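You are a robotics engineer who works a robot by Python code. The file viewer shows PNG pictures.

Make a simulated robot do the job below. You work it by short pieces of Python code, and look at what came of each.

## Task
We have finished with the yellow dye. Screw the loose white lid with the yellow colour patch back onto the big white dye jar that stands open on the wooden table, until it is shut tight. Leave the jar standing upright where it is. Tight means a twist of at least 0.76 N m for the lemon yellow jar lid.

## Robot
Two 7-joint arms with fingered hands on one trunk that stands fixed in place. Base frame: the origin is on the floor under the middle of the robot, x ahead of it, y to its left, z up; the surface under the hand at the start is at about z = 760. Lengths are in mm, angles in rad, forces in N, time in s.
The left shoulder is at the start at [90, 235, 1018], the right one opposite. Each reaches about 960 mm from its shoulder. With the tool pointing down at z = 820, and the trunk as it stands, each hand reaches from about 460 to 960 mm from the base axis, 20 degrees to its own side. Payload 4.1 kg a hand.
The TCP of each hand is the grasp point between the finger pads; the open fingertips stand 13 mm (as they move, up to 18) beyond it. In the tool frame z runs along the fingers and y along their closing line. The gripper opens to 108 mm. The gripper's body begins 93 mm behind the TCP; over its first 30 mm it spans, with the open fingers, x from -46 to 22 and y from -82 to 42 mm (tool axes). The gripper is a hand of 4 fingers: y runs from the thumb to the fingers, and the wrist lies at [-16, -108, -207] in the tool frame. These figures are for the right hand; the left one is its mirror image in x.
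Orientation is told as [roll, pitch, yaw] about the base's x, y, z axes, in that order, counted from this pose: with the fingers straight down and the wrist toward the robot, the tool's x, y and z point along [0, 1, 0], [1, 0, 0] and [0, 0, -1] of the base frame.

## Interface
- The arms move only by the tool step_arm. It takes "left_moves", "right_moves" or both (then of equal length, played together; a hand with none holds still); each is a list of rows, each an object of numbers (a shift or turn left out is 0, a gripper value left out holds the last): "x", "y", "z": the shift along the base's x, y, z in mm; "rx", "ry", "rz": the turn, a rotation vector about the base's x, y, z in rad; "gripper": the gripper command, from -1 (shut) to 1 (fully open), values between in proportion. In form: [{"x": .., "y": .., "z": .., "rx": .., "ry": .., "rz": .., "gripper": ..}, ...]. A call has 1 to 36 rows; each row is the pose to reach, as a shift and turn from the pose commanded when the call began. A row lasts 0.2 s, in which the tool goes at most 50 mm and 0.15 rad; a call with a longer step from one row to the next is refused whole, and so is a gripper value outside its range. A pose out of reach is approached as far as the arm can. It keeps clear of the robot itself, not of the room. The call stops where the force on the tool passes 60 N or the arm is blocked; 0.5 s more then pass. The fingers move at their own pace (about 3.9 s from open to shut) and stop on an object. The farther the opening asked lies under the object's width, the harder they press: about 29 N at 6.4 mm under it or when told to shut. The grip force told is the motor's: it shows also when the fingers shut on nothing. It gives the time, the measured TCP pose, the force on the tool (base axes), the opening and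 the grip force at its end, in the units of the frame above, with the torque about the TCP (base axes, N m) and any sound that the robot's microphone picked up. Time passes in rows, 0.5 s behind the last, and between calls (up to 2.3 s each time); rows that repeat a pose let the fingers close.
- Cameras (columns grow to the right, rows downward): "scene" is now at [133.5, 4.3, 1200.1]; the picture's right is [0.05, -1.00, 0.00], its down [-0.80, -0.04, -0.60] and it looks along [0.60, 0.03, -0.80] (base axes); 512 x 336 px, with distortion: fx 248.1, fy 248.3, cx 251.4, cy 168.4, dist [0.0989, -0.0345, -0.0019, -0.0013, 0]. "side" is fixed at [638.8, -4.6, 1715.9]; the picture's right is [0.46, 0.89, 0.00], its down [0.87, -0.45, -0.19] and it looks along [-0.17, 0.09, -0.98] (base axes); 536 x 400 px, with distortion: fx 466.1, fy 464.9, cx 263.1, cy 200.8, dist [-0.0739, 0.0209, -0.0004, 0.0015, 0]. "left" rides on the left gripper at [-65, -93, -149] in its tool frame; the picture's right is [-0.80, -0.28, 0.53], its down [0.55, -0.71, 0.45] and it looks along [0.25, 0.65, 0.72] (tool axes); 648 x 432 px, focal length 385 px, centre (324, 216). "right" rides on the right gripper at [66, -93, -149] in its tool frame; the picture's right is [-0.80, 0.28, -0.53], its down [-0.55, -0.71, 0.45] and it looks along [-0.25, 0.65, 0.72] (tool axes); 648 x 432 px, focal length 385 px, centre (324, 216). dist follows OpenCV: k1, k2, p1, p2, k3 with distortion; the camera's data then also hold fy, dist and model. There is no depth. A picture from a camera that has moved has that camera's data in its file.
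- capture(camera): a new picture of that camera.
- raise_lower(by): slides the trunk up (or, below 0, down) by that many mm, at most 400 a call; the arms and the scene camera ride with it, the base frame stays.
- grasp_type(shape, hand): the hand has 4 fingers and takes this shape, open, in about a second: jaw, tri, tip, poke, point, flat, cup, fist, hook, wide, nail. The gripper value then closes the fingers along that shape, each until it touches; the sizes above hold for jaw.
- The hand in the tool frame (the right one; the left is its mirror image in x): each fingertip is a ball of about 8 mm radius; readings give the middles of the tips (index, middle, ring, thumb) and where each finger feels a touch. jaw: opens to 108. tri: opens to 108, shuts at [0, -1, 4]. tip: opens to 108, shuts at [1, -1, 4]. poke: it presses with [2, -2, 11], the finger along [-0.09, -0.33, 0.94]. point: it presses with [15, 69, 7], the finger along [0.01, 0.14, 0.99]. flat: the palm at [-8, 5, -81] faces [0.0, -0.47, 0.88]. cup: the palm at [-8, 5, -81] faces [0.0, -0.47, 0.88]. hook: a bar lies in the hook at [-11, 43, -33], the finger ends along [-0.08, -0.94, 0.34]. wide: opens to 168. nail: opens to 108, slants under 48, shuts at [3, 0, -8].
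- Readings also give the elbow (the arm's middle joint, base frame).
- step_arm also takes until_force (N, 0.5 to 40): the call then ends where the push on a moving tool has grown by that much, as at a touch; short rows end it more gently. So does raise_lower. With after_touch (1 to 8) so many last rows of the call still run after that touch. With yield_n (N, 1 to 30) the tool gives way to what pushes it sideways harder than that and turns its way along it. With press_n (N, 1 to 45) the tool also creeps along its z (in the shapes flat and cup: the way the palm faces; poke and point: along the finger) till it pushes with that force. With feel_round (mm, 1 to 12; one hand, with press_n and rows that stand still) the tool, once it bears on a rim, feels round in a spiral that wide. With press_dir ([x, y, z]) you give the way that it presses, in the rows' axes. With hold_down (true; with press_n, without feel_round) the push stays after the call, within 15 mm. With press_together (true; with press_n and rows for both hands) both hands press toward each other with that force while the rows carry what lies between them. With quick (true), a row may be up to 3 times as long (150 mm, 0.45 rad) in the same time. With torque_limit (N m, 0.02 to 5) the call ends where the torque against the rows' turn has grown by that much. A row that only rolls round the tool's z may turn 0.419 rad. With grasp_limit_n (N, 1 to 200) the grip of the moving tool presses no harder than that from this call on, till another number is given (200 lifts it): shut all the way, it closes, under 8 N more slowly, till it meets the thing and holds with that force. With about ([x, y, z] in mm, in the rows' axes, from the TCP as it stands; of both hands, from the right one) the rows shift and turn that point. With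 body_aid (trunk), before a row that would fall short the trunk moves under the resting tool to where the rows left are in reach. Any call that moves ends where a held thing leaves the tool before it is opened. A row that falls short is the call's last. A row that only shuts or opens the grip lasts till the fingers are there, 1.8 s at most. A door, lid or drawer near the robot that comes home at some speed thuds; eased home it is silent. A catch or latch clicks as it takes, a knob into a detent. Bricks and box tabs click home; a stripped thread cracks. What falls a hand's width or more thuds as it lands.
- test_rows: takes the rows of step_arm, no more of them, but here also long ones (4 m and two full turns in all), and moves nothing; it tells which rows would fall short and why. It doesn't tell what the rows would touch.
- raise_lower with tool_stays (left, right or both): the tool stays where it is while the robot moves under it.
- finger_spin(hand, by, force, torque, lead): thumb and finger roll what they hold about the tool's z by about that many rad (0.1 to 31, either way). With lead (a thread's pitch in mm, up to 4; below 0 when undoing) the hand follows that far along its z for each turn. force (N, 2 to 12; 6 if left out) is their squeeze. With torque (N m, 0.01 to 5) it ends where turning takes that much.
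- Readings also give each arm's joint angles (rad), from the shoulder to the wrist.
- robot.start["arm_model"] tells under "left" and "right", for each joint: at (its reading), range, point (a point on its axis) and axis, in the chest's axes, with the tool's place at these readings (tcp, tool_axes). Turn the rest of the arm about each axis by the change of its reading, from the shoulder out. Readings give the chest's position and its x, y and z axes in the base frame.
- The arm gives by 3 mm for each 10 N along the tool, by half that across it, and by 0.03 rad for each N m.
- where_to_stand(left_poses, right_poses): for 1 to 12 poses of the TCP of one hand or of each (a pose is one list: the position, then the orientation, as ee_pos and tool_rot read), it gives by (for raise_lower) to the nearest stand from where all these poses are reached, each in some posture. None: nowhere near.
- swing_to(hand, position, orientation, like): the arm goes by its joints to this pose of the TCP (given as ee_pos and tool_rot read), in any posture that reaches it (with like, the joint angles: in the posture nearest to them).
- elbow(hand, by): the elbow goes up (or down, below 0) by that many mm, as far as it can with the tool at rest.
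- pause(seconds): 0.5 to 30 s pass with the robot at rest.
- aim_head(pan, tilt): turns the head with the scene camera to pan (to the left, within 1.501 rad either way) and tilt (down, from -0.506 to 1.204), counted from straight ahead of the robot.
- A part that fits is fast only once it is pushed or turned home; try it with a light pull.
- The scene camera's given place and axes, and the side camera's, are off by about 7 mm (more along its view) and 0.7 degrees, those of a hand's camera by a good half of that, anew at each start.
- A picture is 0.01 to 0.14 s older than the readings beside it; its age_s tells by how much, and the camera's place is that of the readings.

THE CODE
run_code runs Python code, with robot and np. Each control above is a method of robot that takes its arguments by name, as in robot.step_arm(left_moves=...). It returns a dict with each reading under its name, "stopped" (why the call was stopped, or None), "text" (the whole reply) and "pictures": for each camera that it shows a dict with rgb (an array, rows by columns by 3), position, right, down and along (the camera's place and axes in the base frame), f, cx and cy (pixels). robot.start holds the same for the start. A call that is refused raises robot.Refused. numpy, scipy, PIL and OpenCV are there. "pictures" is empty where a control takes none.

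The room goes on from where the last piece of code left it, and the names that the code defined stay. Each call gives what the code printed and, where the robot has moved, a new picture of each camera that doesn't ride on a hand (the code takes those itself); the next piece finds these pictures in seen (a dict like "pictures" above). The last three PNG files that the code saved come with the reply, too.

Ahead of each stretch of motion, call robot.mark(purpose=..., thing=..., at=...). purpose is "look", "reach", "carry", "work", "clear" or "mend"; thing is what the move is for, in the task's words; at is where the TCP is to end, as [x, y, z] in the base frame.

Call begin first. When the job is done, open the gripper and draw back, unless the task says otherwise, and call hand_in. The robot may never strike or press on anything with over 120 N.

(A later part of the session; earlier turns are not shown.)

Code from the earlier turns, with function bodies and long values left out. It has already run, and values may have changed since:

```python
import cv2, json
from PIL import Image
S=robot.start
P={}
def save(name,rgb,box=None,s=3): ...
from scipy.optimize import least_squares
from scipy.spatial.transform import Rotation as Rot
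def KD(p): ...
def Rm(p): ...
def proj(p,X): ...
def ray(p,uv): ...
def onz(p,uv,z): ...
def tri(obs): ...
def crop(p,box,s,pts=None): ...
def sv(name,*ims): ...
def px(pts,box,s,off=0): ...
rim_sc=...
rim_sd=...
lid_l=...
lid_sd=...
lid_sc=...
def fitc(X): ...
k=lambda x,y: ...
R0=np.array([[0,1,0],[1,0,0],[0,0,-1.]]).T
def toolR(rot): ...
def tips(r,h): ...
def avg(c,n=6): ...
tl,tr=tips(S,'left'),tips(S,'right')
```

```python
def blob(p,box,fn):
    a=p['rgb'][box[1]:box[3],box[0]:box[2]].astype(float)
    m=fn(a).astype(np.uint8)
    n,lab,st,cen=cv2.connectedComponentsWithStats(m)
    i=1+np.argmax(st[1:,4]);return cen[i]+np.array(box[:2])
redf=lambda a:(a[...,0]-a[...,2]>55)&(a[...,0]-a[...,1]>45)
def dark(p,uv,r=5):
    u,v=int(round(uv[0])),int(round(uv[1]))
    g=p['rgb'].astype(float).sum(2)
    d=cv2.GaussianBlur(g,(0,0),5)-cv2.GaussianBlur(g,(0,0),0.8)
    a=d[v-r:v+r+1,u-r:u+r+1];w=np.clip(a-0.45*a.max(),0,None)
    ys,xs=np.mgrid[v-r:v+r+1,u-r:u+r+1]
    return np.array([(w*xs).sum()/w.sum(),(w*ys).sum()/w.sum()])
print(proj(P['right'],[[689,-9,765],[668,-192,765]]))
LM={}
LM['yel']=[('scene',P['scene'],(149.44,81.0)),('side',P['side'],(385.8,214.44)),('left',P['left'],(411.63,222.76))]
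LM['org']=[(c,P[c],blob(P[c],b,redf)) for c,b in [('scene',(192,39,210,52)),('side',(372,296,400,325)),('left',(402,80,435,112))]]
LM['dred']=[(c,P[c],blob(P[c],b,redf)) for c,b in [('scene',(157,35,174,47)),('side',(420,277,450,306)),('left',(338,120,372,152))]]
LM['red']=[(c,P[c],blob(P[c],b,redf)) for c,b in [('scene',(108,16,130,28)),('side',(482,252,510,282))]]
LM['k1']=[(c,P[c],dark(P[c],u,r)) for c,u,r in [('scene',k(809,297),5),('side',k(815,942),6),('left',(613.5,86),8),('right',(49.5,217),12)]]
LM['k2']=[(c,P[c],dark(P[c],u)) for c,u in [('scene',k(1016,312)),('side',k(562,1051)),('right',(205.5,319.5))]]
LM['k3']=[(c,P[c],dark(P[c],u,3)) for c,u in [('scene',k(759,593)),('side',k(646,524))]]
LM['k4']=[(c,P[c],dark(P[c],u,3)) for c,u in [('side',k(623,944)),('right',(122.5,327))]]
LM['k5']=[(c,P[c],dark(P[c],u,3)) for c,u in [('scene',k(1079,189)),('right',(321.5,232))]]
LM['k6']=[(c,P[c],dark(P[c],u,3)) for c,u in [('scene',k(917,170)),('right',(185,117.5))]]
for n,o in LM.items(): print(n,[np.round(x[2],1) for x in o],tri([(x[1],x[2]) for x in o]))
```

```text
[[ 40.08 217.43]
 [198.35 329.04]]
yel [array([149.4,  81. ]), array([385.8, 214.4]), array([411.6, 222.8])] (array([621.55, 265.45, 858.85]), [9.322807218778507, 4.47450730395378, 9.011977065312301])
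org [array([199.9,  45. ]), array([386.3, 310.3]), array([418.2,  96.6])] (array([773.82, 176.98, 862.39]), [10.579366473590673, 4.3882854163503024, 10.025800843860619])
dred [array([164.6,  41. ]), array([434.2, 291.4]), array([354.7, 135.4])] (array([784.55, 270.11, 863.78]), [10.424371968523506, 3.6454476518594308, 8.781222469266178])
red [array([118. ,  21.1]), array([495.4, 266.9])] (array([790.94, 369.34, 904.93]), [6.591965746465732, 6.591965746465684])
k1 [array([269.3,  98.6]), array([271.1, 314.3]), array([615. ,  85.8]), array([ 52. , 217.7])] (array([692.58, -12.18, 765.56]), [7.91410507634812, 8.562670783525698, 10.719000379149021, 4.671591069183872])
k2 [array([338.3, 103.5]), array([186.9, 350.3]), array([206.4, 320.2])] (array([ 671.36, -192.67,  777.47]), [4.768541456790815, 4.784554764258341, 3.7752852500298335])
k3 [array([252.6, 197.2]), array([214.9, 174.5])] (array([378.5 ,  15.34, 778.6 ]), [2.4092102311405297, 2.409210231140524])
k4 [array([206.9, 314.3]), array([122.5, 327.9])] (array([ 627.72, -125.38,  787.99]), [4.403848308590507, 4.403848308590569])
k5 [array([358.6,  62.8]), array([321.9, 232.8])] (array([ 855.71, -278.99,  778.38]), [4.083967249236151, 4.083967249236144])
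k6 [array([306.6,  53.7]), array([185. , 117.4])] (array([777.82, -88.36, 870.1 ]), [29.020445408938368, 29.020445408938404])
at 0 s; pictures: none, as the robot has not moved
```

```python
LM.pop('k6')
CN=['scene','side','left','right']
def corr(p,e):
    q=dict(p);R=Rm(p)
    R=Rot.from_matrix(R).as_matrix()
    q['position']=np.array(p['position'])+e[:3]@R
    R2=Rot.from_rotvec(e[3:]).as_matrix()@R
    q['right'],q['down'],q['along']=R2
    return q
# known points: (cam, pic, uv, X, sigma px)
KP=[('scene',P['scene'],px([(280,138)],(380,0),10)[0],tr[3],2.0),
    ('side',P['side'],px([(349,683)],(360,40),7)[0],tl[0],1.5),
    ('side',P['side'],px([(128,190)],(360,40),7)[0],tl[3],1.5),
    ('side',P['side'],px([(1232,665)],(85,285),7,770)[0],tr[1],4),
    ('left',P['left'],px([(625,355)],(200,140),6)[0],tl[0],4),
    ('left',P['left'],px([(480,455)],(200,140),6)[0],tl[1],4),
    ('left',P['left'],px([(320,528)],(200,140),6)[0],tl[2],4),
    ('right',P['right'],px([(1025,367)],(308,140),6,840)[0],tr[0],4),
    ('right',P['right'],px([(1170,474)],(308,140),6,840)[0],tr[1],4),
    ('right',P['right'],px([(1330,543)],(308,140),6,840)[0],tr[2],4)]
CIR={'rim':[('scene',P['scene'],rim_sc),('side',P['side'],rim_sd)],'lid':[('scene',P['scene'],lid_sc),('side',P['side'],lid_sd),('left',P['left'],lid_l)]}
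C0={'rim':[470,-55,895,46],'lid':[625,265,850,50]}
def circ_res(p,uv,q):
    X=onz(p,uv,q[2]);dist=np.linalg.norm(X-p['position'],axis=1)
    return (np.hypot(X[:,0]-q[0],X[:,1]-q[1])-q[3])/dist*p['f']
EXTRA=[]
def BA(zt_sig=4,verbose=True):
    names=list(LM);cn=list(CIR)
    X0=np.array([tri([(x[1],x[2]) for x in LM[n]])[0] for n in names])
    def unpack(v):
        E={c:v[6*i:6*i+6] for i,c in enumerate(CN)}
        X=v[25:25+3*len(names)].reshape(-1,3);Q=v[25+3*len(names):].reshape(-1,4)
        return E,v[24],dict(zip(names,X)),dict(zip(cn,Q))
    def f(v,show=False):
        E,zt,X,Q=unpack(v);r=[]
        for c in CN:
            s=1 if c in('scene','side') else 0.6
            r+=list(E[c][:3]/(np.array([4,4,7])*s))+list(E[c][3:]/(0.008*s))
        r.append((zt-760)/zt_sig)
        for n in names:
            rr=[]
            for c,p,uv in LM[n]: rr+=list((proj(corr(p,E[c]),X[n])[0]-uv)/(0.8 if n[0]=='k' else 0.5))
            if n[0]=='k': rr.append((X[n][2]-zt)/0.3)
            if show: print(n,X[n],np.round(rr,1))
            r+=rr
        for c,p,uv,Xk,s in KP:
            rr=(proj(corr(p,E[c]),Xk)[0]-uv)
            if show: print('kp',c,rr)
            r+=list(rr/s)
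        for n in cn:
            for c,p,uv in CIR[n]:
                rr=circ_res(corr(p,E[c]),uv,Q[n])
                if show: print(n,c,Q[n],rr.mean().round(2),rr.std().round(2))
                r+=list(rr/1.0*np.sqrt(12/len(rr)))
        for fn in EXTRA: r+=list(fn(E,zt,X,Q))
        return np.array(r)
    v0=np.r_[np.zeros(24),760,X0.ravel(),np.array([C0[n] for n in cn],float).ravel()]
    sol=least_squares(f,v0,x_scale='jac',loss='soft_l1',f_scale=2)
    if verbose: f(sol.x,True)
    cov=np.linalg.inv(sol.jac.T@sol.jac);sd=unpack(np.sqrt(np.diag(cov)))
    E,zt,X,Q=unpack(sol.x)
    for c in CN: print(c,E[c][:3],np.degrees(E[c][3:]))
    print('zt',zt,sd[1],{n:(Q[n],sd[3][n]) for n in Q})
    return E,zt,X,Q
E,zt,X,Q=BA()
```

```text
yel [626.6  270.88 846.34] [-0.1  0.5  0.1 -0.2 -0.  -0.3]
org [781.33 180.51 851.42] [-0.2  0.2  0.3 -0.   0.2 -0.1]
dred [793.57 275.88 851.4 ] [ 0.2 -0.  -0.5  0.1 -0.4  0.1]
red [803.   384.77 889.79] [-0.4  0.  -0.2  0.2]
k1 [694.29  -9.92 759.03] [ 0.3 -0.1  0.1  0.   0.1 -0.  -0.1 -0.1 -0. ]
k2 [ 679.55 -191.74  759.05] [-0.2  0.2  0.   0.2  0.   0.1  0. ]
k3 [382.51  19.96 759.04] [-0.  -0.1 -0.  -0.1 -0. ]
k4 [ 634.59 -124.86  759.04] [-0.1  0.1 -0.1 -0.  -0. ]
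k5 [ 870.36 -277.75  759.04] [-0.  -0.1 -0.   0.  -0. ]
kp scene [-0.31 -0.09]
kp side [ 0.07 -0.21]
kp side [-0.27 -0.88]
kp side [1.14 1.03]
kp left [2.27 0.81]
kp left [1.19 0.75]
kp left [0.95 2.45]
kp right [-1.16  0.16]
kp right [-0.15 -1.29]
kp right [0.38 0.74]
rim scene [473.29 -48.37 888.07  46.68] 0.08 0.31
rim side [473.29 -48.37 888.07  46.68] -0.08 0.3
lid scene [623.12 265.63 846.26  50.58] -0.07 0.38
lid side [623.12 265.63 846.26  50.58] 0.11 0.25
lid left [623.12 265.63 846.26  50.58] -0.03 0.5
scene [-1.06  2.16 -0.03] [0.45 0.7  0.29]
side [ 1.91  1.22 -2.71] [ 0.39 -0.23 -0.19]
left [ 4.12  1.45 -3.96] [ 0.04 -0.18  0.05]
right [-2.11 -0.47 -3.26] [-0.01  0.21 -0.05]
zt 759.03826363631 2.728342180984152 {'rim': (array([473.29, -48.37, 888.07,  46.68]), array([1.57, 1.4 , 2.19, 0.44])), 'lid': (array([623.12, 265.63, 846.26,  50.58]), array([1.72, 1.32, 2.57, 0.4 ]))}
at 0 s; pictures: none, as the robot has not moved
```

```python
PC={c:corr(P[c],E[c]) for c in CN}
def circle(x,y,z,r,n=60):
    a=np.linspace(0,2*np.pi,n,endpoint=False);return np.c_[x+r*np.cos(a),y+r*np.sin(a),np.full(n,z)]
J=Q['rim'].copy();L=Q['lid'].copy()
pts=np.r_[circle(*J),circle(J[0],J[1],765,56),circle(J[0],J[1],855,56),circle(J[0],J[1],870,48)]
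sv('a.png',crop(P['scene'],(245,90,345,190),8,proj(PC['scene'],pts)),crop(P['side'],(155,175,255,275),8,proj(PC['side'],pts)))
pts=np.r_[circle(*L),circle(L[0],L[1],L[2]-18,51)]
sv('b.png',crop(P['scene'],(115,50,195,120),8,proj(PC['scene'],pts)),crop(P['left'],(350,160,500,290),6,proj(PC['left'],pts)))
print('rack corner',tri([(PC['side'],k(905,440)),(PC['left'],px([(1648,825)],(200,40),2.5,600)[0])]))
print('rack corner',tri([(PC['side'],k(1129,839)),(PC['left'],px([(1193,255)],(200,40),2.5,600)[0])]))
print('ring corner',tri([(PC['side'],k(1354,602)),(PC['scene'],k(297,133)),(PC['left'],px([(862,462)],(200,40),2.5,600)[0])]))
print(onz(PC['side'],[k(*q) for q in [(1354,602),(1290,575),(1215,530),(1185,480),(1175,420),(1200,360)]],915))
print(onz(PC['side'],[k(*q) for q in [(1320,628),(1240,600),(1160,560),(1130,500),(1130,440)]],828))
sv('c.png',crop(P['side'],(340,80,510,260),6))
```

```text
rack corner (array([428.51, 196.94, 826.63]), [0.23668120371430623, 0.23668120371428764])
rack corner (array([725.03, 196.  , 823.75]), [1.6880082162121537, 1.6880082162120857])
ring corner (array([660.03, 367.41, 907.54]), [1.424729490822426, 0.3734303916614227, 1.4166207967297773])
[[659.99 365.54 915.  ]
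 [628.15 339.93 915.  ]
 [583.73 314.15 915.  ]
 [548.83 313.99 915.  ]
 [513.63 327.96 915.  ]
 [487.66 361.45 915.  ]]
[[666.26 376.24 828.  ]
 [625.67 338.92 828.  ]
 [578.08 305.74 828.  ]
 [533.73 308.76 828.  ]
 [497.93 329.78 828.  ]]
at 0 s; pictures: a.png, b.png, c.png
```

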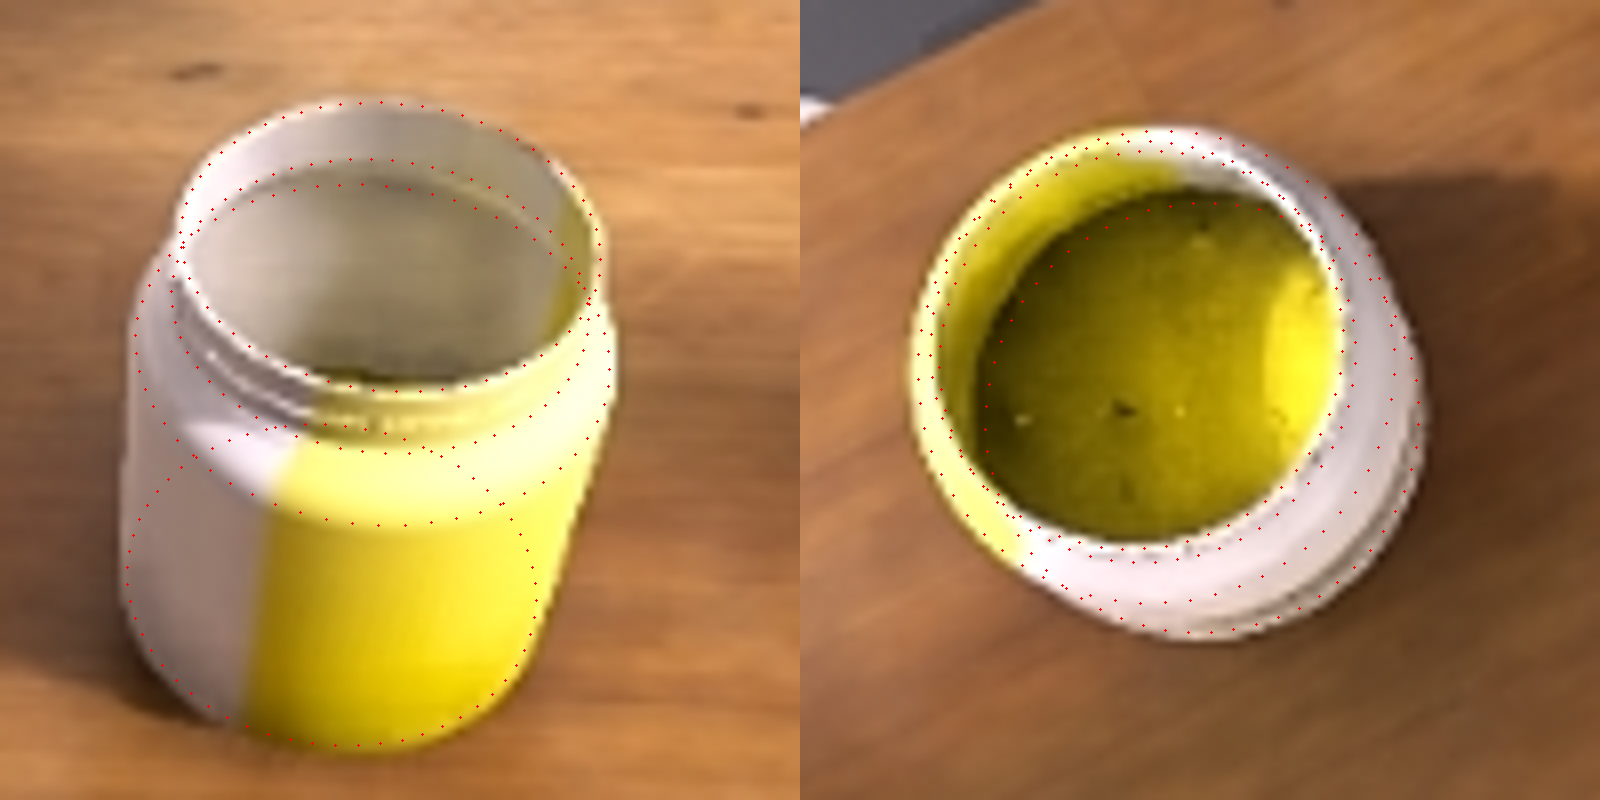

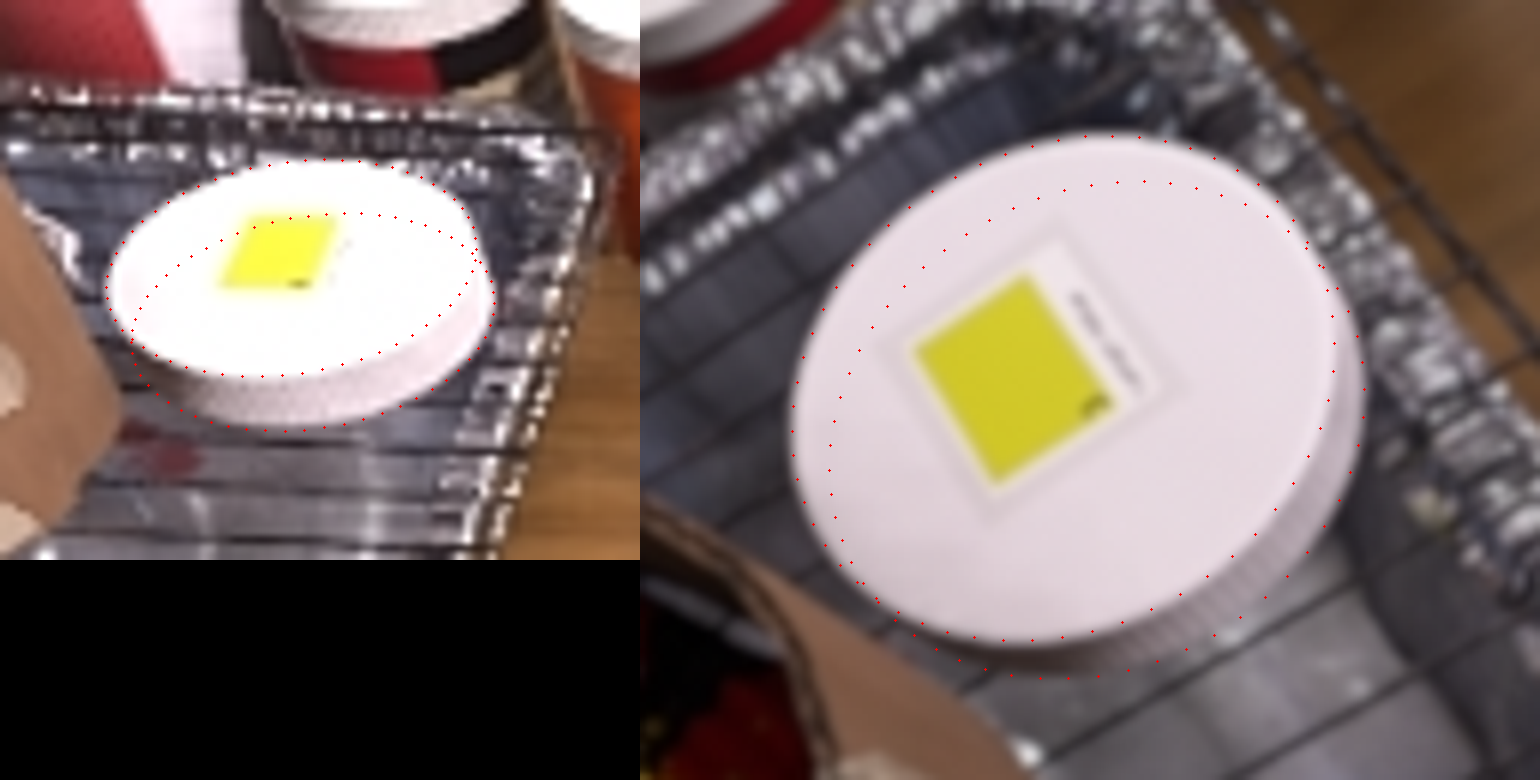

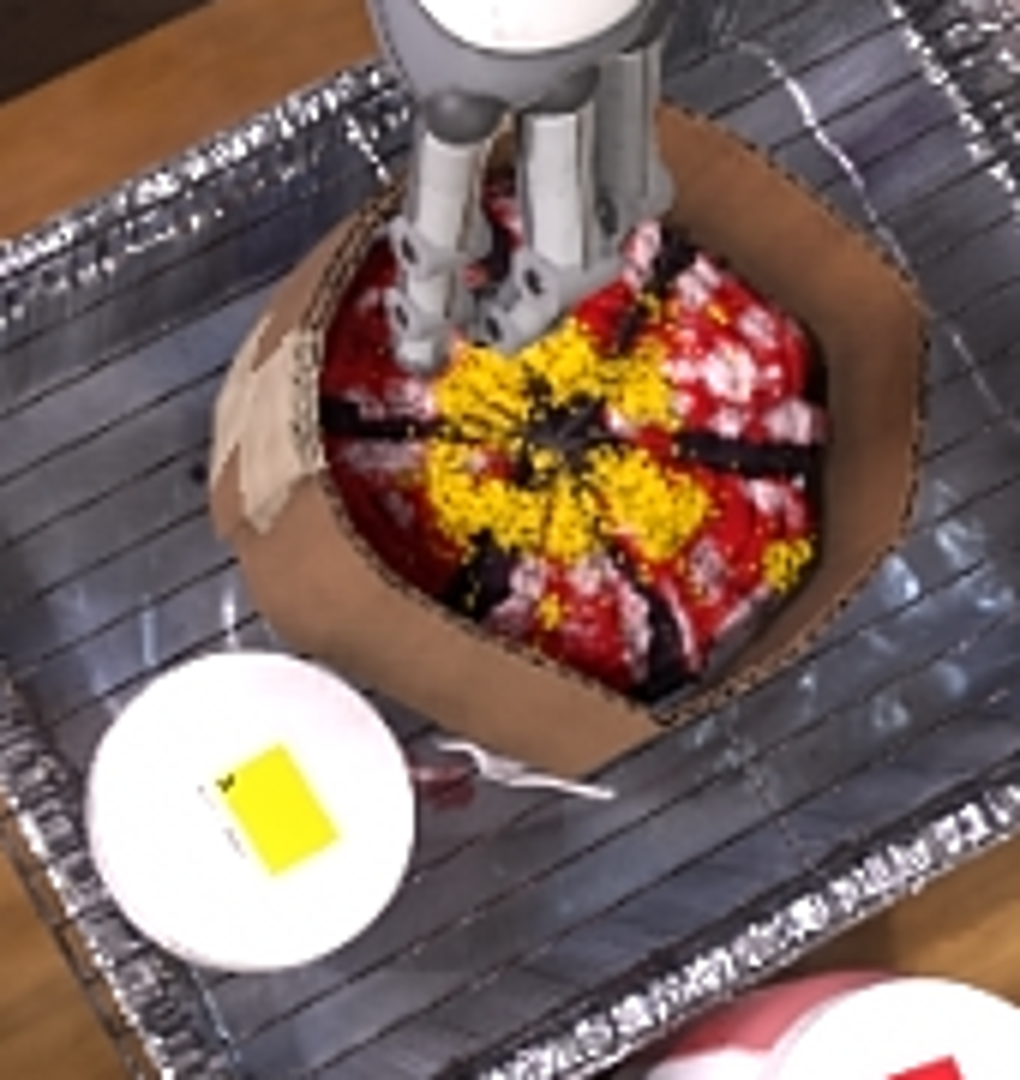

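```python
def row(dp=(0,0,0),rv=(0,0,0),g=None):
    d=dict(x=float(dp[0]),y=float(dp[1]),z=float(dp[2]),rx=float(rv[0]),ry=float(rv[1]),rz=float(rv[2]))
    if g is not None: d['gripper']=float(g)
    return d
def rel(p0,e0,p,e):
    return row(np.array(p)-np.array(p0),(Rot.from_euler('xyz',e)*Rot.from_euler('xyz',e0).inv()).as_rotvec())
pr,er=S['right_ee_pos'],S['right_tool_rot'];pl,el=S['left_ee_pos'],S['left_tool_rot']
for yaw in [-0.3,0,0.3]:
    e=[1.36,0,yaw];z=toolR(e)[:,2];G=np.array([473,-48,812])
    t=robot.test_rows(right_moves=[rel(pr,er,G-100*z,e),rel(pr,er,G,e)])
    print(yaw,t['text'])
rows=[rel(pl,el,[623,266,900],[0,0,0.3]),rel(pl,el,[623,266,840],[0,0,0.3]),rel(pl,el,[623,266,940],[0,0,0.3])]
for y0 in [0.9,0.6,0.3,0]:
    rr=rows+[rel(pl,el,[473,-48,930],[0,0,y0])]+[rel(pl,el,[473,-48,888],[0,0,y]) for y in np.arange(y0,-3.1,-0.3)]
    t=robot.test_rows(left_moves=rr);print(y0,t['text'])
print(t.keys())
```

```text
-0.3 right hand would fall short: row 1, 2 (row 1: joint 4, 7 at its end (1 is at the shoulder); short by 86.0 mm and 0.454 rad; another posture of the arm reaches the last pose; with body_aid the robot looks for a place from which the rows are in reach)
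right fingertips at the last pose, as now bent (base frame): [[531.0, -62.0, 820.0], [531.0, -66.0, 802.0], [529.0, -74.0, 785.0], [413.0, -31.0, 805.0]]
0 every row is in reach
right fingertips at the last pose, as now bent (base frame): [[533.0, -44.0, 820.0], [534.0, -48.0, 802.0], [534.0, -56.0, 785.0], [411.0, -49.0, 805.0]]
0.3 every row is in reach
right fingertips at the last pose, as now bent (base frame): [[528.0, -26.0, 820.0], [530.0, -30.0, 802.0], [533.0, -37.0, 785.0], [413.0, -67.0, 805.0]]
0.9 left hand would fall short: row 13, 14, 15, 16, 17, 18 (row 13: joint 7 at its end (1 is at the shoulder); short by 0.0 mm and 0.209 rad; another posture of the arm reaches the last pose; with body_aid the robot looks for a place from which the rows are in reach)
left fingertips at the last pose, as now bent (base frame): [[410.0, -48.0, 886.0], [412.0, -67.0, 886.0], [414.0, -85.0, 890.0], [533.0, -47.0, 888.0]]
0.6 left hand would fall short: row 12, 13, 14, 15, 16, 17 (row 12: joint 7 at its end (1 is at the shoulder); short by 0.0 mm and 0.209 rad; another posture of the arm reaches the last pose; with body_aid the robot looks for a place from which the rows are in reach)
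left fingertips at the last pose, as now bent (base frame): [[410.0, -48.0, 886.0], [412.0, -67.0, 886.0], [414.0, -85.0, 890.0], [533.0, -47.0, 888.0]]
0.3 left hand would fall short: row 11, 12, 13, 14, 15, 16 (row 11: joint 7 at its end (1 is at the shoulder); short by 0.0 mm and 0.209 rad; another posture of the arm reaches the last pose; with body_aid the robot looks for a place from which the rows are in reach)
left fingertips at the last pose, as now bent (base frame): [[410.0, -48.0, 886.0], [412.0, -67.0, 886.0], [414.0, -85.0, 890.0], [533.0, -47.0, 888.0]]
0 left hand would fall short: row 10, 11, 12, 13, 14, 15 (row 10: joint 7 at its end (1 is at the shoulder); short by 0.0 mm and 0.209 rad; another posture of the arm reaches the last pose; with body_aid the robot looks for a place from which the rows are in reach)
left fingertips at the last pose, as now bent (base frame): [[410.0, -48.0, 886.0], [412.0, -67.0, 886.0], [414.0, -85.0, 890.0], [533.0, -47.0, 888.0]]
dict_keys(['stopped', 'text', 'left hand would fall short', 'left fingertips at the last pose, as now bent (base frame)', 'pictures'])
at 0 s; pictures: scene, side
```

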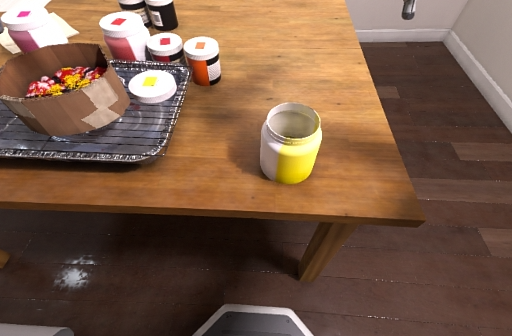

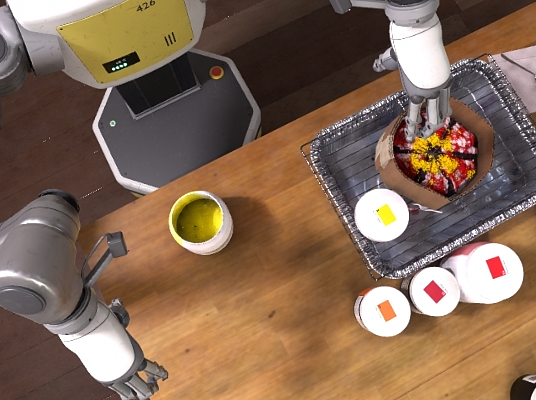

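```python
AM=S['arm_model']
def fk(h,q,r=S):
    m=AM[h];Rr=np.eye(3);t=np.zeros(3);pts=[]
    for i in range(7):
        p=np.array(m['point'][i]);a=np.array(m['axis'][i]);a=a/np.linalg.norm(a)
        pts.append(Rr@p+t)
        Ri=Rot.from_rotvec(a*(q[i]-m['at'][i])).as_matrix()
        t=t+Rr@(p-Ri@p);Rr=Rr@Ri
    C=np.array(r['chest axes']).T;c=np.array(r['chest position'])
    return C@(Rr@np.array(m['tcp'])+t)+c, C@Rr@np.array(m['tool_axes']).T, np.array(pts)@C.T+c
def ik(h,q,p,R,r=S):
    q=np.array(q,float);rg=np.array(AM[h]['range'])
    def f(x):
        pp,RR,_=fk(h,x,r);return np.r_[(pp-p)/100,Rot.from_matrix(RR@R.T).as_rotvec()*3,0.02*(x-q)]
    s=least_squares(f,np.clip(q,rg[:,0]+1e-3,rg[:,1]-1e-3),bounds=(rg[:,0],rg[:,1]));return s.x,np.linalg.norm(s.fun[:6])
def bez(ctrl,s):
    c=[np.array(x,float) for x in ctrl]
    while len(c)>1: c=[(1-s)*a+s*b for a,b in zip(c[:-1],c[1:])]
    return c[0]
def path(p0,e0,ctrl,e1,g=None,vmax=40,wmax=0.13,nmin=2):
    p0=np.array(p0,float);rv=(Rot.from_euler('xyz',e1)*Rot.from_euler('xyz',e0).inv()).as_rotvec()
    for n in range(nmin,37):
        u=np.arange(n+1)/n;s=0.45*u+0.55*(3*u**2-2*u**3)
        Pp=np.array([bez([p0]+list(ctrl),x) for x in s])
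        if np.linalg.norm(np.diff(Pp,axis=0),axis=1).max()<=vmax and np.diff(s).max()*np.linalg.norm(rv)<=wmax: break
    return [row(Pp[i]-p0,rv*s[i],g) for i in range(1,n+1)]
def sim(h,r,rows,every=3,q=None):
    q=r[h+'_joint angles'] if q is None else q
    p0=np.array(r[h+'_ee_pos']);Rr=toolR(r[h+'_tool_rot'])
    for i,w in enumerate(rows):
        p=p0+[w['x'],w['y'],w['z']];R=Rot.from_rotvec([w['rx'],w['ry'],w['rz']]).as_matrix()@Rr
        q,e=ik(h,q,p,R,r)
        if i%every==0 or i==len(rows)-1:
            pts=fk(h,q,r)[2];print(i,p.round(),q,round(e,3),'elbow',pts[3].round(),'wrist',pts[5].round())
    return q
print('table corner',onz(PC['scene'],[k(1277,660),k(1036,0),k(0,603)],759))
eR=[1.36,0,0.15];zR=toolR(eR)[:,2];GR=np.array([473.3,-48.4,813])
pre=GR-95*zR+[0,0,10]
rowsR=path(pr,er,[pre+[40,-50,70],pre],eR)
print(len(rowsR),robot.test_rows(right_moves=rowsR+[rel(pr,er,GR,eR)])['text'])
sim('right',S,rowsR+[rel(pr,er,GR,eR)])
for y0 in [1.2,1.5,1.8]:
    rr=rows+[rel(pl,el,[473,-48,930],[0,0,y0])]+[rel(pl,el,[473,-48,888],[0,0,y]) for y in np.arange(y0,-1.6,-0.15)]
    t=robot.test_rows(left_moves=rr);print(y0,len(rr),t['text'])
sim('left',S,rr,2)
```

```text
table corner [[ 354.32 -299.84  759.  ]
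 [1311.71 -300.57  759.  ]
 [ 352.6   502.15  759.  ]]
14 every row is in reach
right fingertips at the last pose, as now bent (base frame): [[531.0, -35.0, 821.0], [533.0, -39.0, 803.0], [534.0, -47.0, 786.0], [411.0, -58.0, 806.0]]
0 [ 614. -195. 1013.] [ 1.29  1.05 -0.65  2.13  1.24 -1.77  1.21] 0.0 elbow [ 380. -486. 1039.] wrist [ 507. -224. 1220.]
3 [ 580. -191.  972.] [ 1.02  1.12 -0.47  2.28  1.28 -1.56  1.31] 0.0 elbow [ 334. -529.  984.] wrist [ 478. -275. 1166.]
6 [ 541. -179.  923.] [ 0.62  1.11 -0.24  2.4   1.28 -1.25  1.35] 0.0 elbow [ 263. -558.  898.] wrist [ 448. -329. 1076.]
9 [ 509. -162.  878.] [ 0.28  0.96 -0.11  2.44  1.29 -0.99  1.26] 0.0 elbow [ 189. -544.  804.] wrist [ 425. -359.  972.]
12 [ 490. -144.  849.] [ 0.11  0.82 -0.1   2.41  1.39 -0.81  1.11] 0.0 elbow [ 139. -514.  746.] wrist [ 413. -362.  888.]
14 [473. -48. 813.] [ 0.1   0.53 -0.31  2.44  1.03 -0.86  1.18] 0.0 elbow [ 139. -421.  674.] wrist [ 397. -268.  841.]
1.2 23 left hand would fall short: row 4, 22, 23 (row 4: the arm would meet the other arm; short by 41.0 mm and 0.105 rad; another posture of the arm reaches the last pose; with body_aid the robot looks for a place from which the rows are in reach)
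left fingertips at the last pose, as now bent (base frame): [[467.0, -110.0, 886.0], [486.0, -110.0, 886.0], [504.0, -108.0, 890.0], [474.0, 13.0, 888.0]]
1.5 25 left hand would fall short: row 4, 5, 6, 24, 25 (row 4: the arm would meet the other arm; short by 65.0 mm and 0.227 rad; another posture of the arm reaches the last pose; with body_aid the robot looks for a place from which the rows are in reach)
left fingertips at the last pose, as now bent (base frame): [[467.0, -110.0, 886.0], [486.0, -110.0, 886.0], [504.0, -108.0, 890.0], [474.0, 13.0, 888.0]]
1.8 27 left hand would fall short: row 4, 5, 6, 7, 8, 9, 10, 11, 12, 13, 14, 15, 16, 17, 18, 19, 20, 26, 27 (row 4: the arm would meet the other arm; short by 67.0 mm and 0.297 rad; another posture of the arm reaches the last pose; with body_aid the robot looks for a place from which the rows are in reach)
left fingertips at the last pose, as now bent (base frame): [[467.0, -110.0, 886.0], [486.0, -110.0, 886.0], [504.0, -108.0, 890.0], [474.0, 13.0, 888.0]]
0 [623. 266. 900.] [ 1.13  1.12 -0.63  1.86 -2.13  1.72 -2.07] 0.0 elbow [ 348.  520. 1007.] wrist [ 515.  249. 1107.]
2 [623. 266. 940.] [ 1.2   1.13 -0.61  1.82 -2.08  1.77 -2.1 ] 0.0 elbow [ 354.  515. 1027.] wrist [ 515.  249. 1147.]
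4 [473. -48. 888.] [ 1.97  0.32 -1.64  1.38 -1.1   1.95 -0.  ] 0.0 elbow [ 444.  165. 1169.] wrist [ 482. -157. 1095.]
6 [473. -48. 888.] [ 2.    0.33 -1.62  1.47 -1.23  1.92 -0.22] 0.0 elbow [ 439.  166. 1181.] wrist [ 449. -155. 1095.]
8 [473. -48. 888.] [ 2.03  0.36 -1.59  1.58 -1.37  1.87 -0.43] 0.0 elbow [ 435.  174. 1193.] wrist [ 419. -143. 1095.]
10 [473. -48. 888.] [ 2.04  0.41 -1.57  1.7  -1.49  1.79 -0.63] 0.0 elbow [ 432.  188. 1204.] wrist [ 393. -123. 1095.]
12 [473. -48. 888.] [ 2.04  0.47 -1.54  1.81 -1.61  1.69 -0.84] 0.0 elbow [ 430.  210. 1211.] wrist [ 375.  -96. 1095.]
14 [473. -48. 888.] [ 2.03  0.54 -1.52  1.92 -1.72  1.57 -1.06] 0.0 elbow [ 429.  238. 1214.] wrist [ 365.  -65. 1095.]
16 [473. -48. 888.] [ 2.    0.62 -1.5   2.   -1.8   1.43 -1.3 ] 0.0 elbow [ 428.  273. 1212.] wrist [ 365.  -32. 1095.]
18 [473. -48. 888.] [ 1.95  0.71 -1.48  2.05 -1.84  1.25 -1.58] 0.0 elbow [ 426.  309. 1202.] wrist [ 374.   -1. 1095.]
20 [473. -48. 888.] [ 1.89  0.79 -1.46  2.05 -1.82  1.07 -1.93] 0.0 elbow [ 424.  344. 1187.] wrist [ 393.   26. 1095.]
22 [473. -48. 888.] [ 1.81  0.85 -1.43  2.01 -1.69  0.91 -2.36] 0.0 elbow [ 423.  372. 1163.] wrist [ 418.   47. 1095.]
24 [473. -48. 888.] [ 1.7   0.86 -1.37  1.94 -1.49  0.85 -2.87] 0.0 elbow [ 428.  388. 1127.] wrist [ 449.   59. 1095.]
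26 [473. -48. 888.] [ 1.51  0.77 -1.12  1.96 -1.57  1.05 -3.  ] 0.477 elbow [ 445.  379. 1061.] wrist [ 433.   49. 1093.]
at 0 s; pictures: scene, side
```

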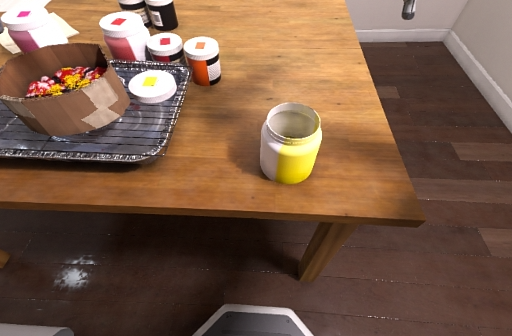

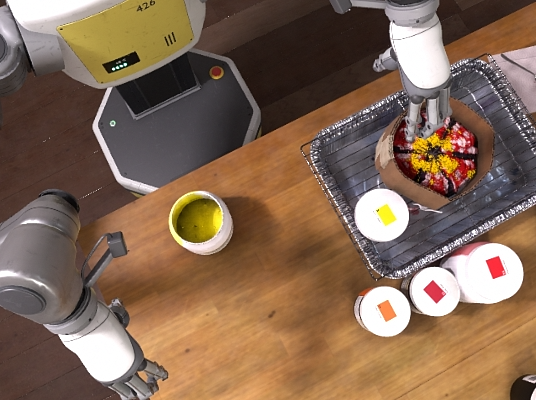

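```python
def show(r,hs=('left','right')):
    print('t',r['t'],'stopped',r['stopped'])
    for l in r['text'].split('\n'):
        if any(l.startswith(h) for h in hs) or not l.startswith(('left','right','t:','chest axes','head','trunk')): print('  ',l)
eR=[1.187,0,0.12];zR=toolR(eR)[:,2];GR=np.array([473.3,-48.4,807])
pre=GR-85*zR
rowsR=path(pr,er,[pre+[30,-55,70],pre],eR)
t=robot.test_rows(right_moves=rowsR+[rel(pr,er,GR,eR)]);print(t['text'])
if 'every row' in t['text']:
    robot.mark(purpose='reach',thing='big white dye jar',at=[float(v) for v in GR])
    r=robot.grasp_type(shape='wide',hand='right')
    r=robot.step_arm(right_moves=rowsR);show(r)
    cmdR=[pre.copy(),list(eR)]
    P1={c:avg(c,4) for c in ['scene','side','right']};r1=r
    pts=np.r_[circle(*J),circle(J[0],J[1],762,57.5),tips(r,'right')]
    sv('a.png',crop(P1['right'],(0,0,648,432),2.4,proj(corr(P1['right'],E['right']),pts)))
    sv('b.png',crop(P1['scene'],(240,60,512,260),5,proj(corr(P1['scene'],E['scene']),pts)))
    sv('c.png',crop(P1['side'],(0,130,260,370),5,proj(corr(P1['side'],E['side']),pts)))
```

```text
every row is in reach
right fingertips at the last pose, as now bent (base frame): [[532.0, -36.0, 814.0], [533.0, -43.0, 797.0], [535.0, -53.0, 781.0], [411.0, -58.0, 800.0]]
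t 4.5 stopped None
   left_ee_pos: [482.9, 308.3, 1053.1]
   left_tool_rot: [0.001, 0.001, 0.0]
   left_ft_force: [0.2, 0.1, 0.2]
   left_ft_torque: [-0.01, 0.01, -0.05]
   left_grip_width: 107.3
   left_finger_force: 0.0
   left_shape: jaw
   left_fingertips: [[-9.2, 61.1, 3.5], [10.2, 62.4, 3.9], [28.4, 61.8, -0.3], [6.6, -61.6, 2.3]]
   left_joint angles: [1.176, 1.473, -0.332, 2.0, -1.604, 1.766, -2.349]
   left_elbow: [246.7, 579.4, 1090.9]
   right_ee_pos: [481.2, -128.4, 839.5]
   right_tool_rot: [1.182, -0.001, 0.114]
   right_ft_force: [-0.9, 0.8, 0.1]
   right_ft_torque: [-0.01, -0.05, -0.03]
   right_grip_width: 167.6
   right_finger_force: 0.2
   right_shape: wide
   right_fingertips: [[9.1, 92.4, -18.4], [-9.3, 92.0, -19.3], [-28.1, 92.0, -23.1], [-11.0, -89.9, -15.7]]
   right_joint angles: [0.152, 0.995, -0.305, 2.496, 1.091, -0.674, 1.347]
   right_elbow: [147.1, -553.8, 792.5]
   right joints allow a turn about the tool's z of: [0.175, -0.349]
   chest position: [2.7, 0.7, 1003.9]
at 5 s; pictures: scene, side, a.png, b.png, c.png
```

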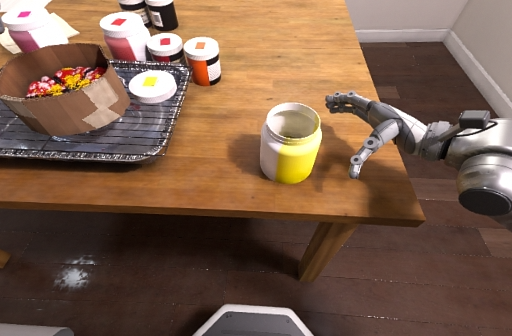

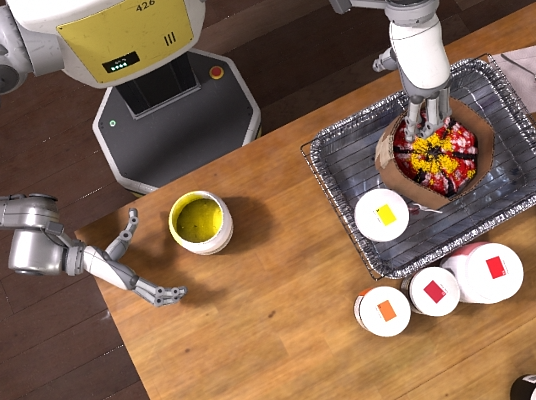

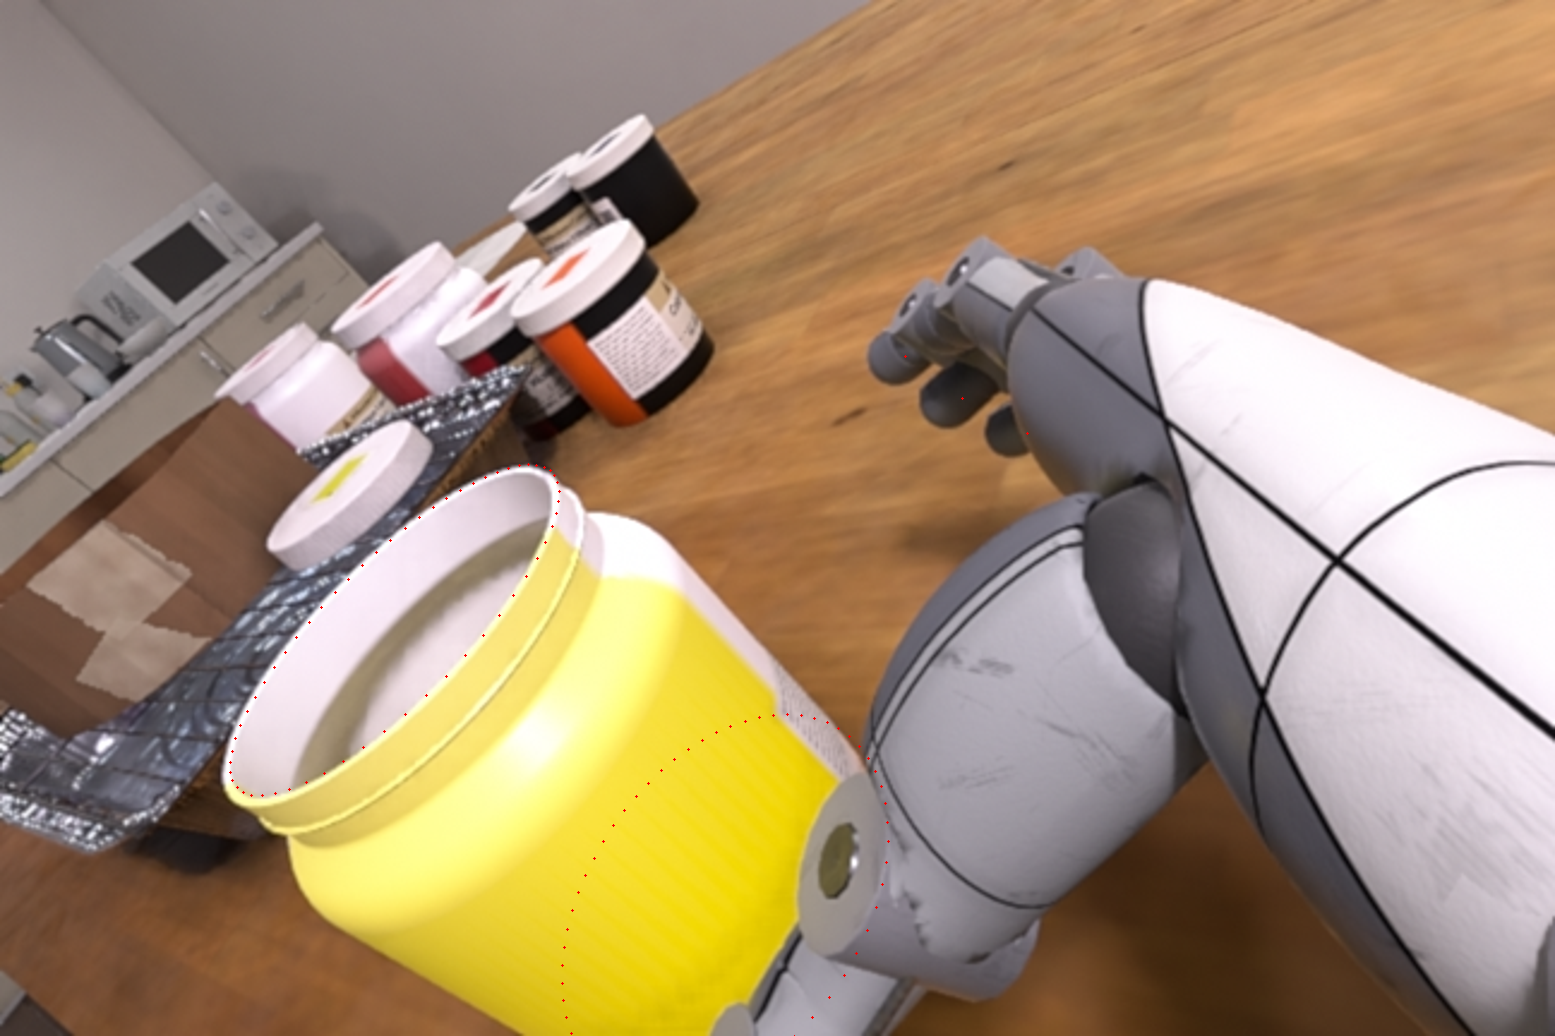

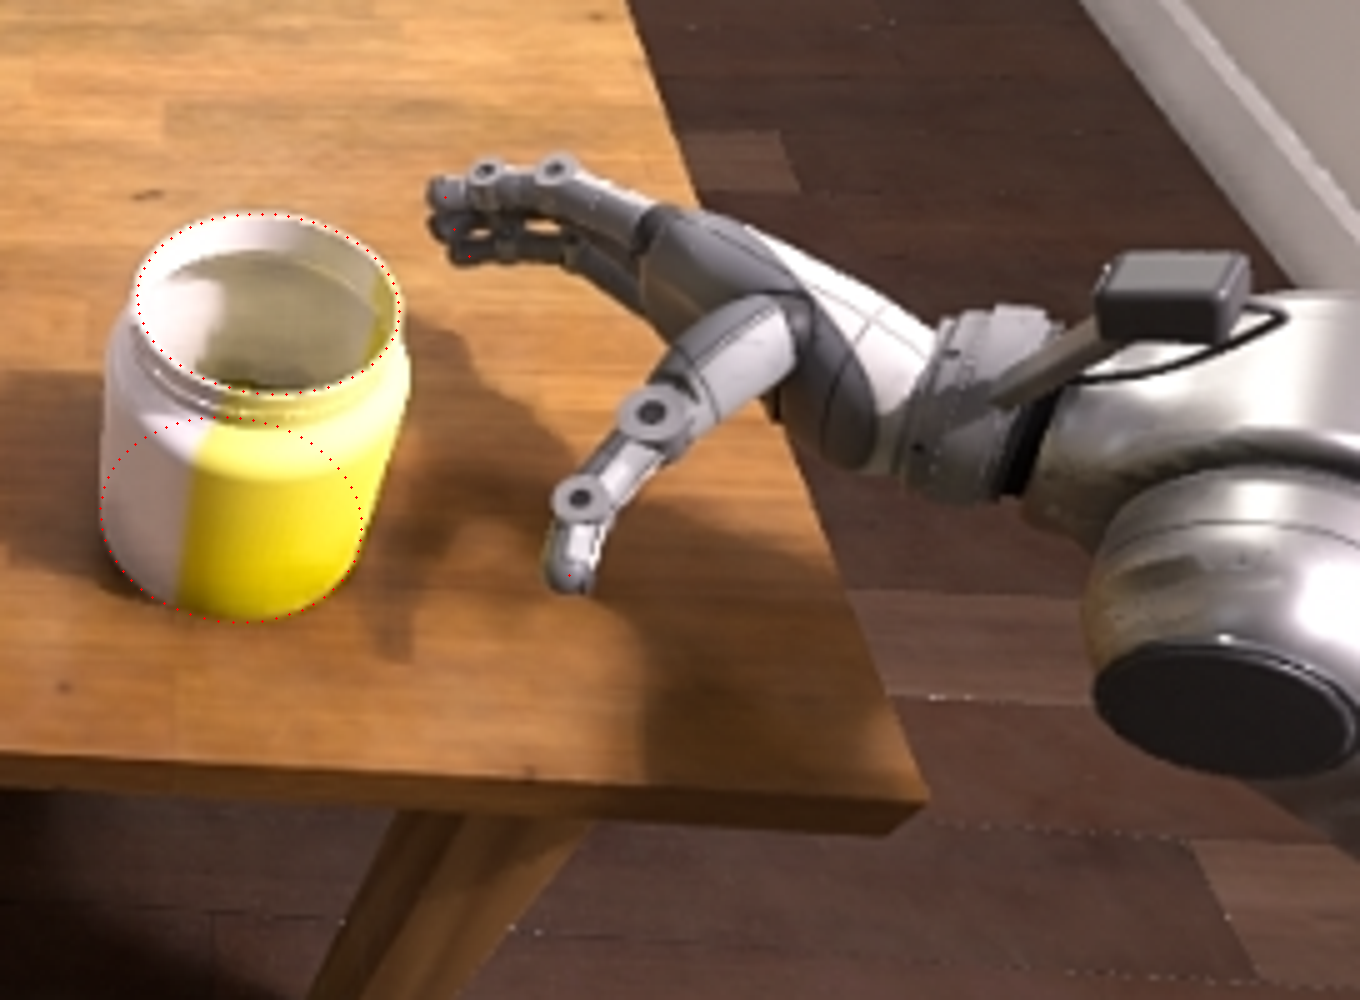

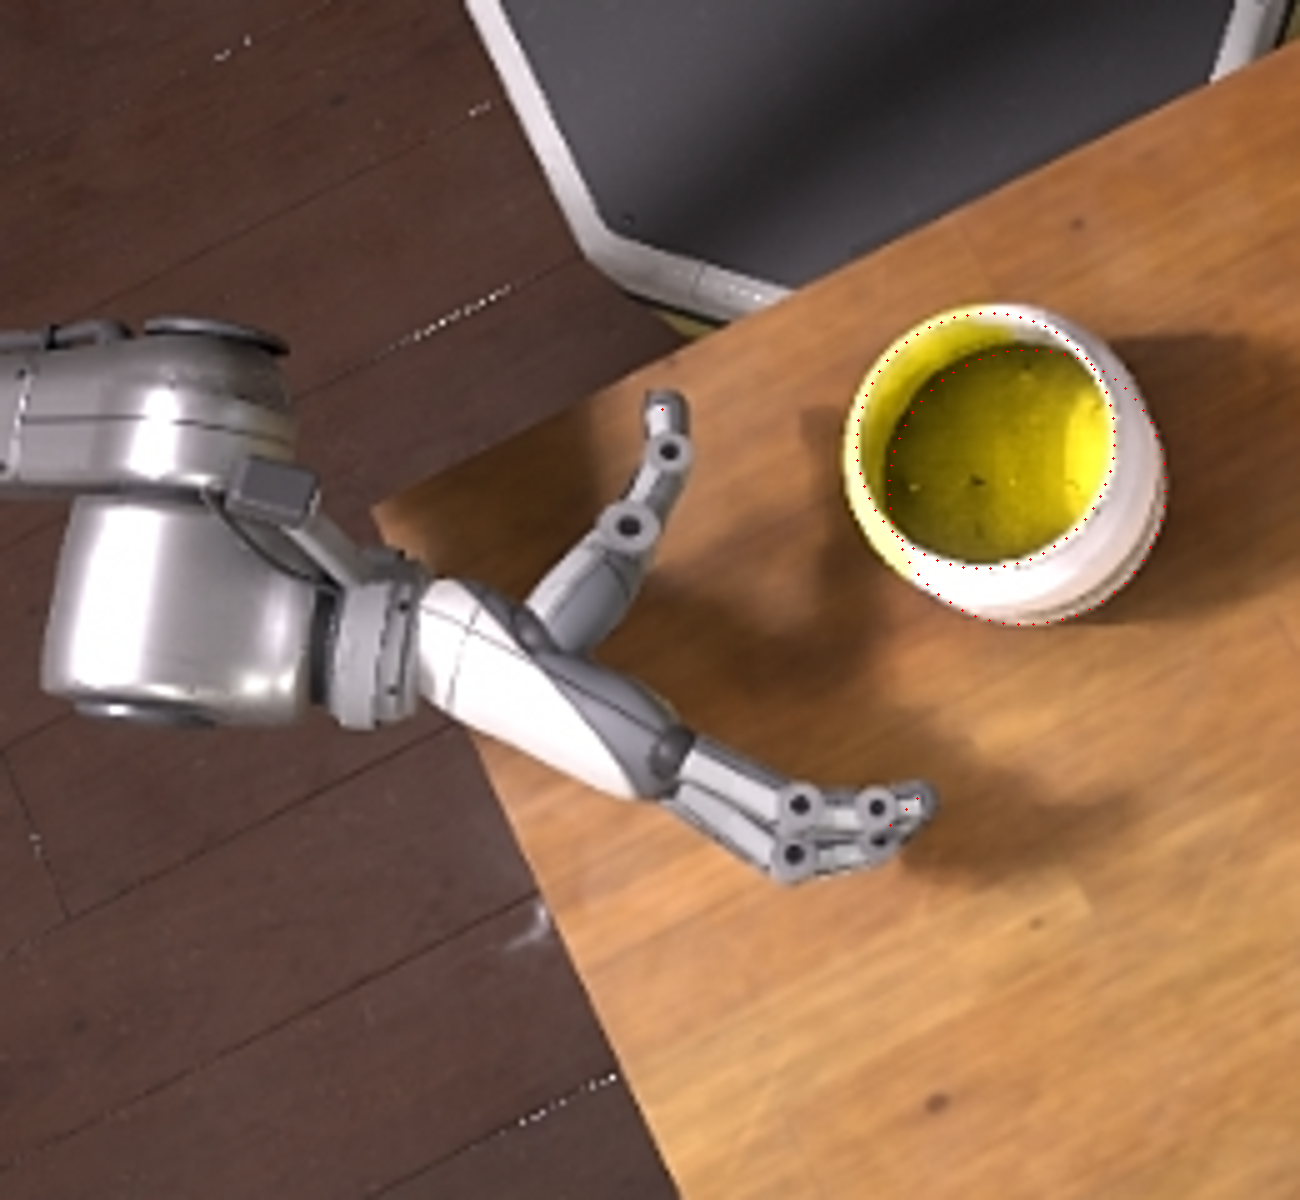

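```python
rim_r=px([(228,770),(243,712),(290,638),(350,573),(410,520),(470,483),(525,468),(553,481),(555,515),(533,570),(490,632),(430,697),(360,756),(300,791),(262,801),(235,793)],(0,0),2.4)
CIR['rim'].append(('right',P1['right'],rim_r))
t1=tips(r1,'right')
KP+=[('side',P1['side'],px([(663,410)],(0,130),5)[0],t1[3],0.8),('side',P1['side'],px([(917,801)],(0,130),5)[0],t1[0],0.8),
     ('scene',P1['scene'],px([(571,572)],(240,60),5)[0],t1[3],0.8),('scene',P1['scene'],px([(444,192)],(240,60),5)[0],t1[0],0.8),
     ('right',P1['right'],px([(895,357)],(0,0),2.4)[0],t1[0],2),('right',P1['right'],px([(947,400)],(0,0),2.4)[0],t1[1],2)]
LM['k1'].append(('right',P1['right'],dark(P1['right'],(851/2.4,415/2.4),8)))
LM['k2'].append(('right',P1['right'],dark(P1['right'],(1006/2.4,165/2.4),5)))
LM['org'].append(('right',P1['right'],blob(P1['right'],(222,100,250,124),redf)))
LM['yel'].append(('right',P1['right'],blob(P1['right'],(125,185,158,214),lambda a:(a[...,1]-a[...,2]>40))))
E,zt,X,Q=BA()
J=Q['rim'].copy();L=Q['lid'].copy()
hz=np.r_[zR[:2]/np.linalg.norm(zR[:2]),0]
GR=np.array([J[0],J[1],808])+4*hz-0.7*toolR(eR)[:,1]
q=sim('right',r,[rel(r['right_ee_pos'],r['right_tool_rot'],GR,eR)])
def axis(h,q,i,r):
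    q2=np.array(q,float);q2[i]+=0.01
    return Rot.from_matrix(fk(h,q2,r)[1]@fk(h,q,r)[1].T).as_rotvec()/0.01
print(axis('right',r['right_joint angles'],5,r),axis('right',q,5,r),axis('right',q,4,r),fk('right',q,r)[2])
```

```text
yel [626.98 269.52 846.62] [-0.   0.5 -0.1  0.1 -0.2 -0.3 -0.2  0.2]
org [781.7  178.59 852.29] [ 0.1  0.5  0.4  0.6  0.4  0.2 -0.5 -0.1]
dred [793.68 274.11 852.61] [ 0.1  0.1 -0.3  0.  -0.3 -0. ]
red [803.52 382.81 890.85] [-0.4  0.  -0.2  0.2]
k1 [692.95 -11.73 763.13] [ 0.6 -0.7 -0.3  0.   0.2 -0.7 -0.5  0.6 -1.7 -2.7 -0.8]
k2 [ 678.73 -190.93  763.68] [ -0.8  -0.9   1.1   0.3  -1.1  -2.3 138.4  84.6   1. ]
k3 [381.4   19.52 763.34] [-0.  -0.8 -0.4 -0.6 -0.1]
k4 [ 633.1  -125.6   763.36] [-0.1  0.  -0.  -0.1 -0. ]
k5 [ 868.07 -280.46  763.36] [ 0.6 -0.3 -0.3 -0.1 -0. ]
kp scene [-1.18 -0.12]
kp side [ 0.11 -0.5 ]
kp side [-0.47 -0.95]
kp side [2.45 1.37]
kp left [2.49 1.85]
kp left [1.54 1.62]
kp left [1.46 3.17]
kp right [-3.23  0.27]
kp right [-2.68 -1.62]
kp right [-2.7   0.02]
kp side [0.42 0.47]
kp side [ 0.79 -0.14]
kp scene [-0.48  0.28]
kp scene [-0.24  1.1 ]
kp right [1.   0.74]
kp right [ 2.79 -0.25]
rim scene [471.63 -48.98 888.99  47.63] -0.43 0.4
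rim side [471.63 -48.98 888.99  47.63] -0.58 0.41
rim right [471.63 -48.98 888.99  47.63] 0.37 1.11
lid scene [623.2  264.22 846.87  50.7 ] -0.09 0.43
lid side [623.2  264.22 846.87  50.7 ] 0.04 0.26
lid left [623.2  264.22 846.87  50.7 ] 0.02 0.53
scene [-2.7   5.27  0.73] [0.11 0.46 0.21]
side [ 1.46  1.33 -3.69] [ 0.36 -0.2  -0.41]
left [ 3.46  1.39 -5.86] [-0.09 -0.33  0.14]
right [-3.31 -1.26 -7.71] [ 0.2  -0.35 -0.27]
zt 763.3660931050513 1.570219662525811 {'rim': (array([471.63, -48.98, 888.99,  47.63]), array([0.81, 0.78, 0.72, 0.29])), 'lid': (array([623.2 , 264.22, 846.87,  50.7 ]), array([1.3 , 1.01, 1.52, 0.36]))}
0 [470. -45. 808.] [ 0.2   0.7  -0.5   2.49  0.76 -0.84  1.42] 0.0 elbow [ 172. -472.  716.] wrist [ 387. -255.  871.]
[ 0.85 -0.53  0.02] [ 0.86 -0.51  0.09] [0.4  0.76 0.51] [[  69.   -165.5  1004.26]
 [  73.3  -239.   1004.66]
 [  94.51 -312.72  919.25]
 [ 172.39 -471.76  715.62]
 [ 240.76 -392.96  751.25]
 [ 386.65 -254.64  870.54]
 [ 414.65 -210.18  854.02]]
at 5 s; pictures: none, as the robot has not moved
```

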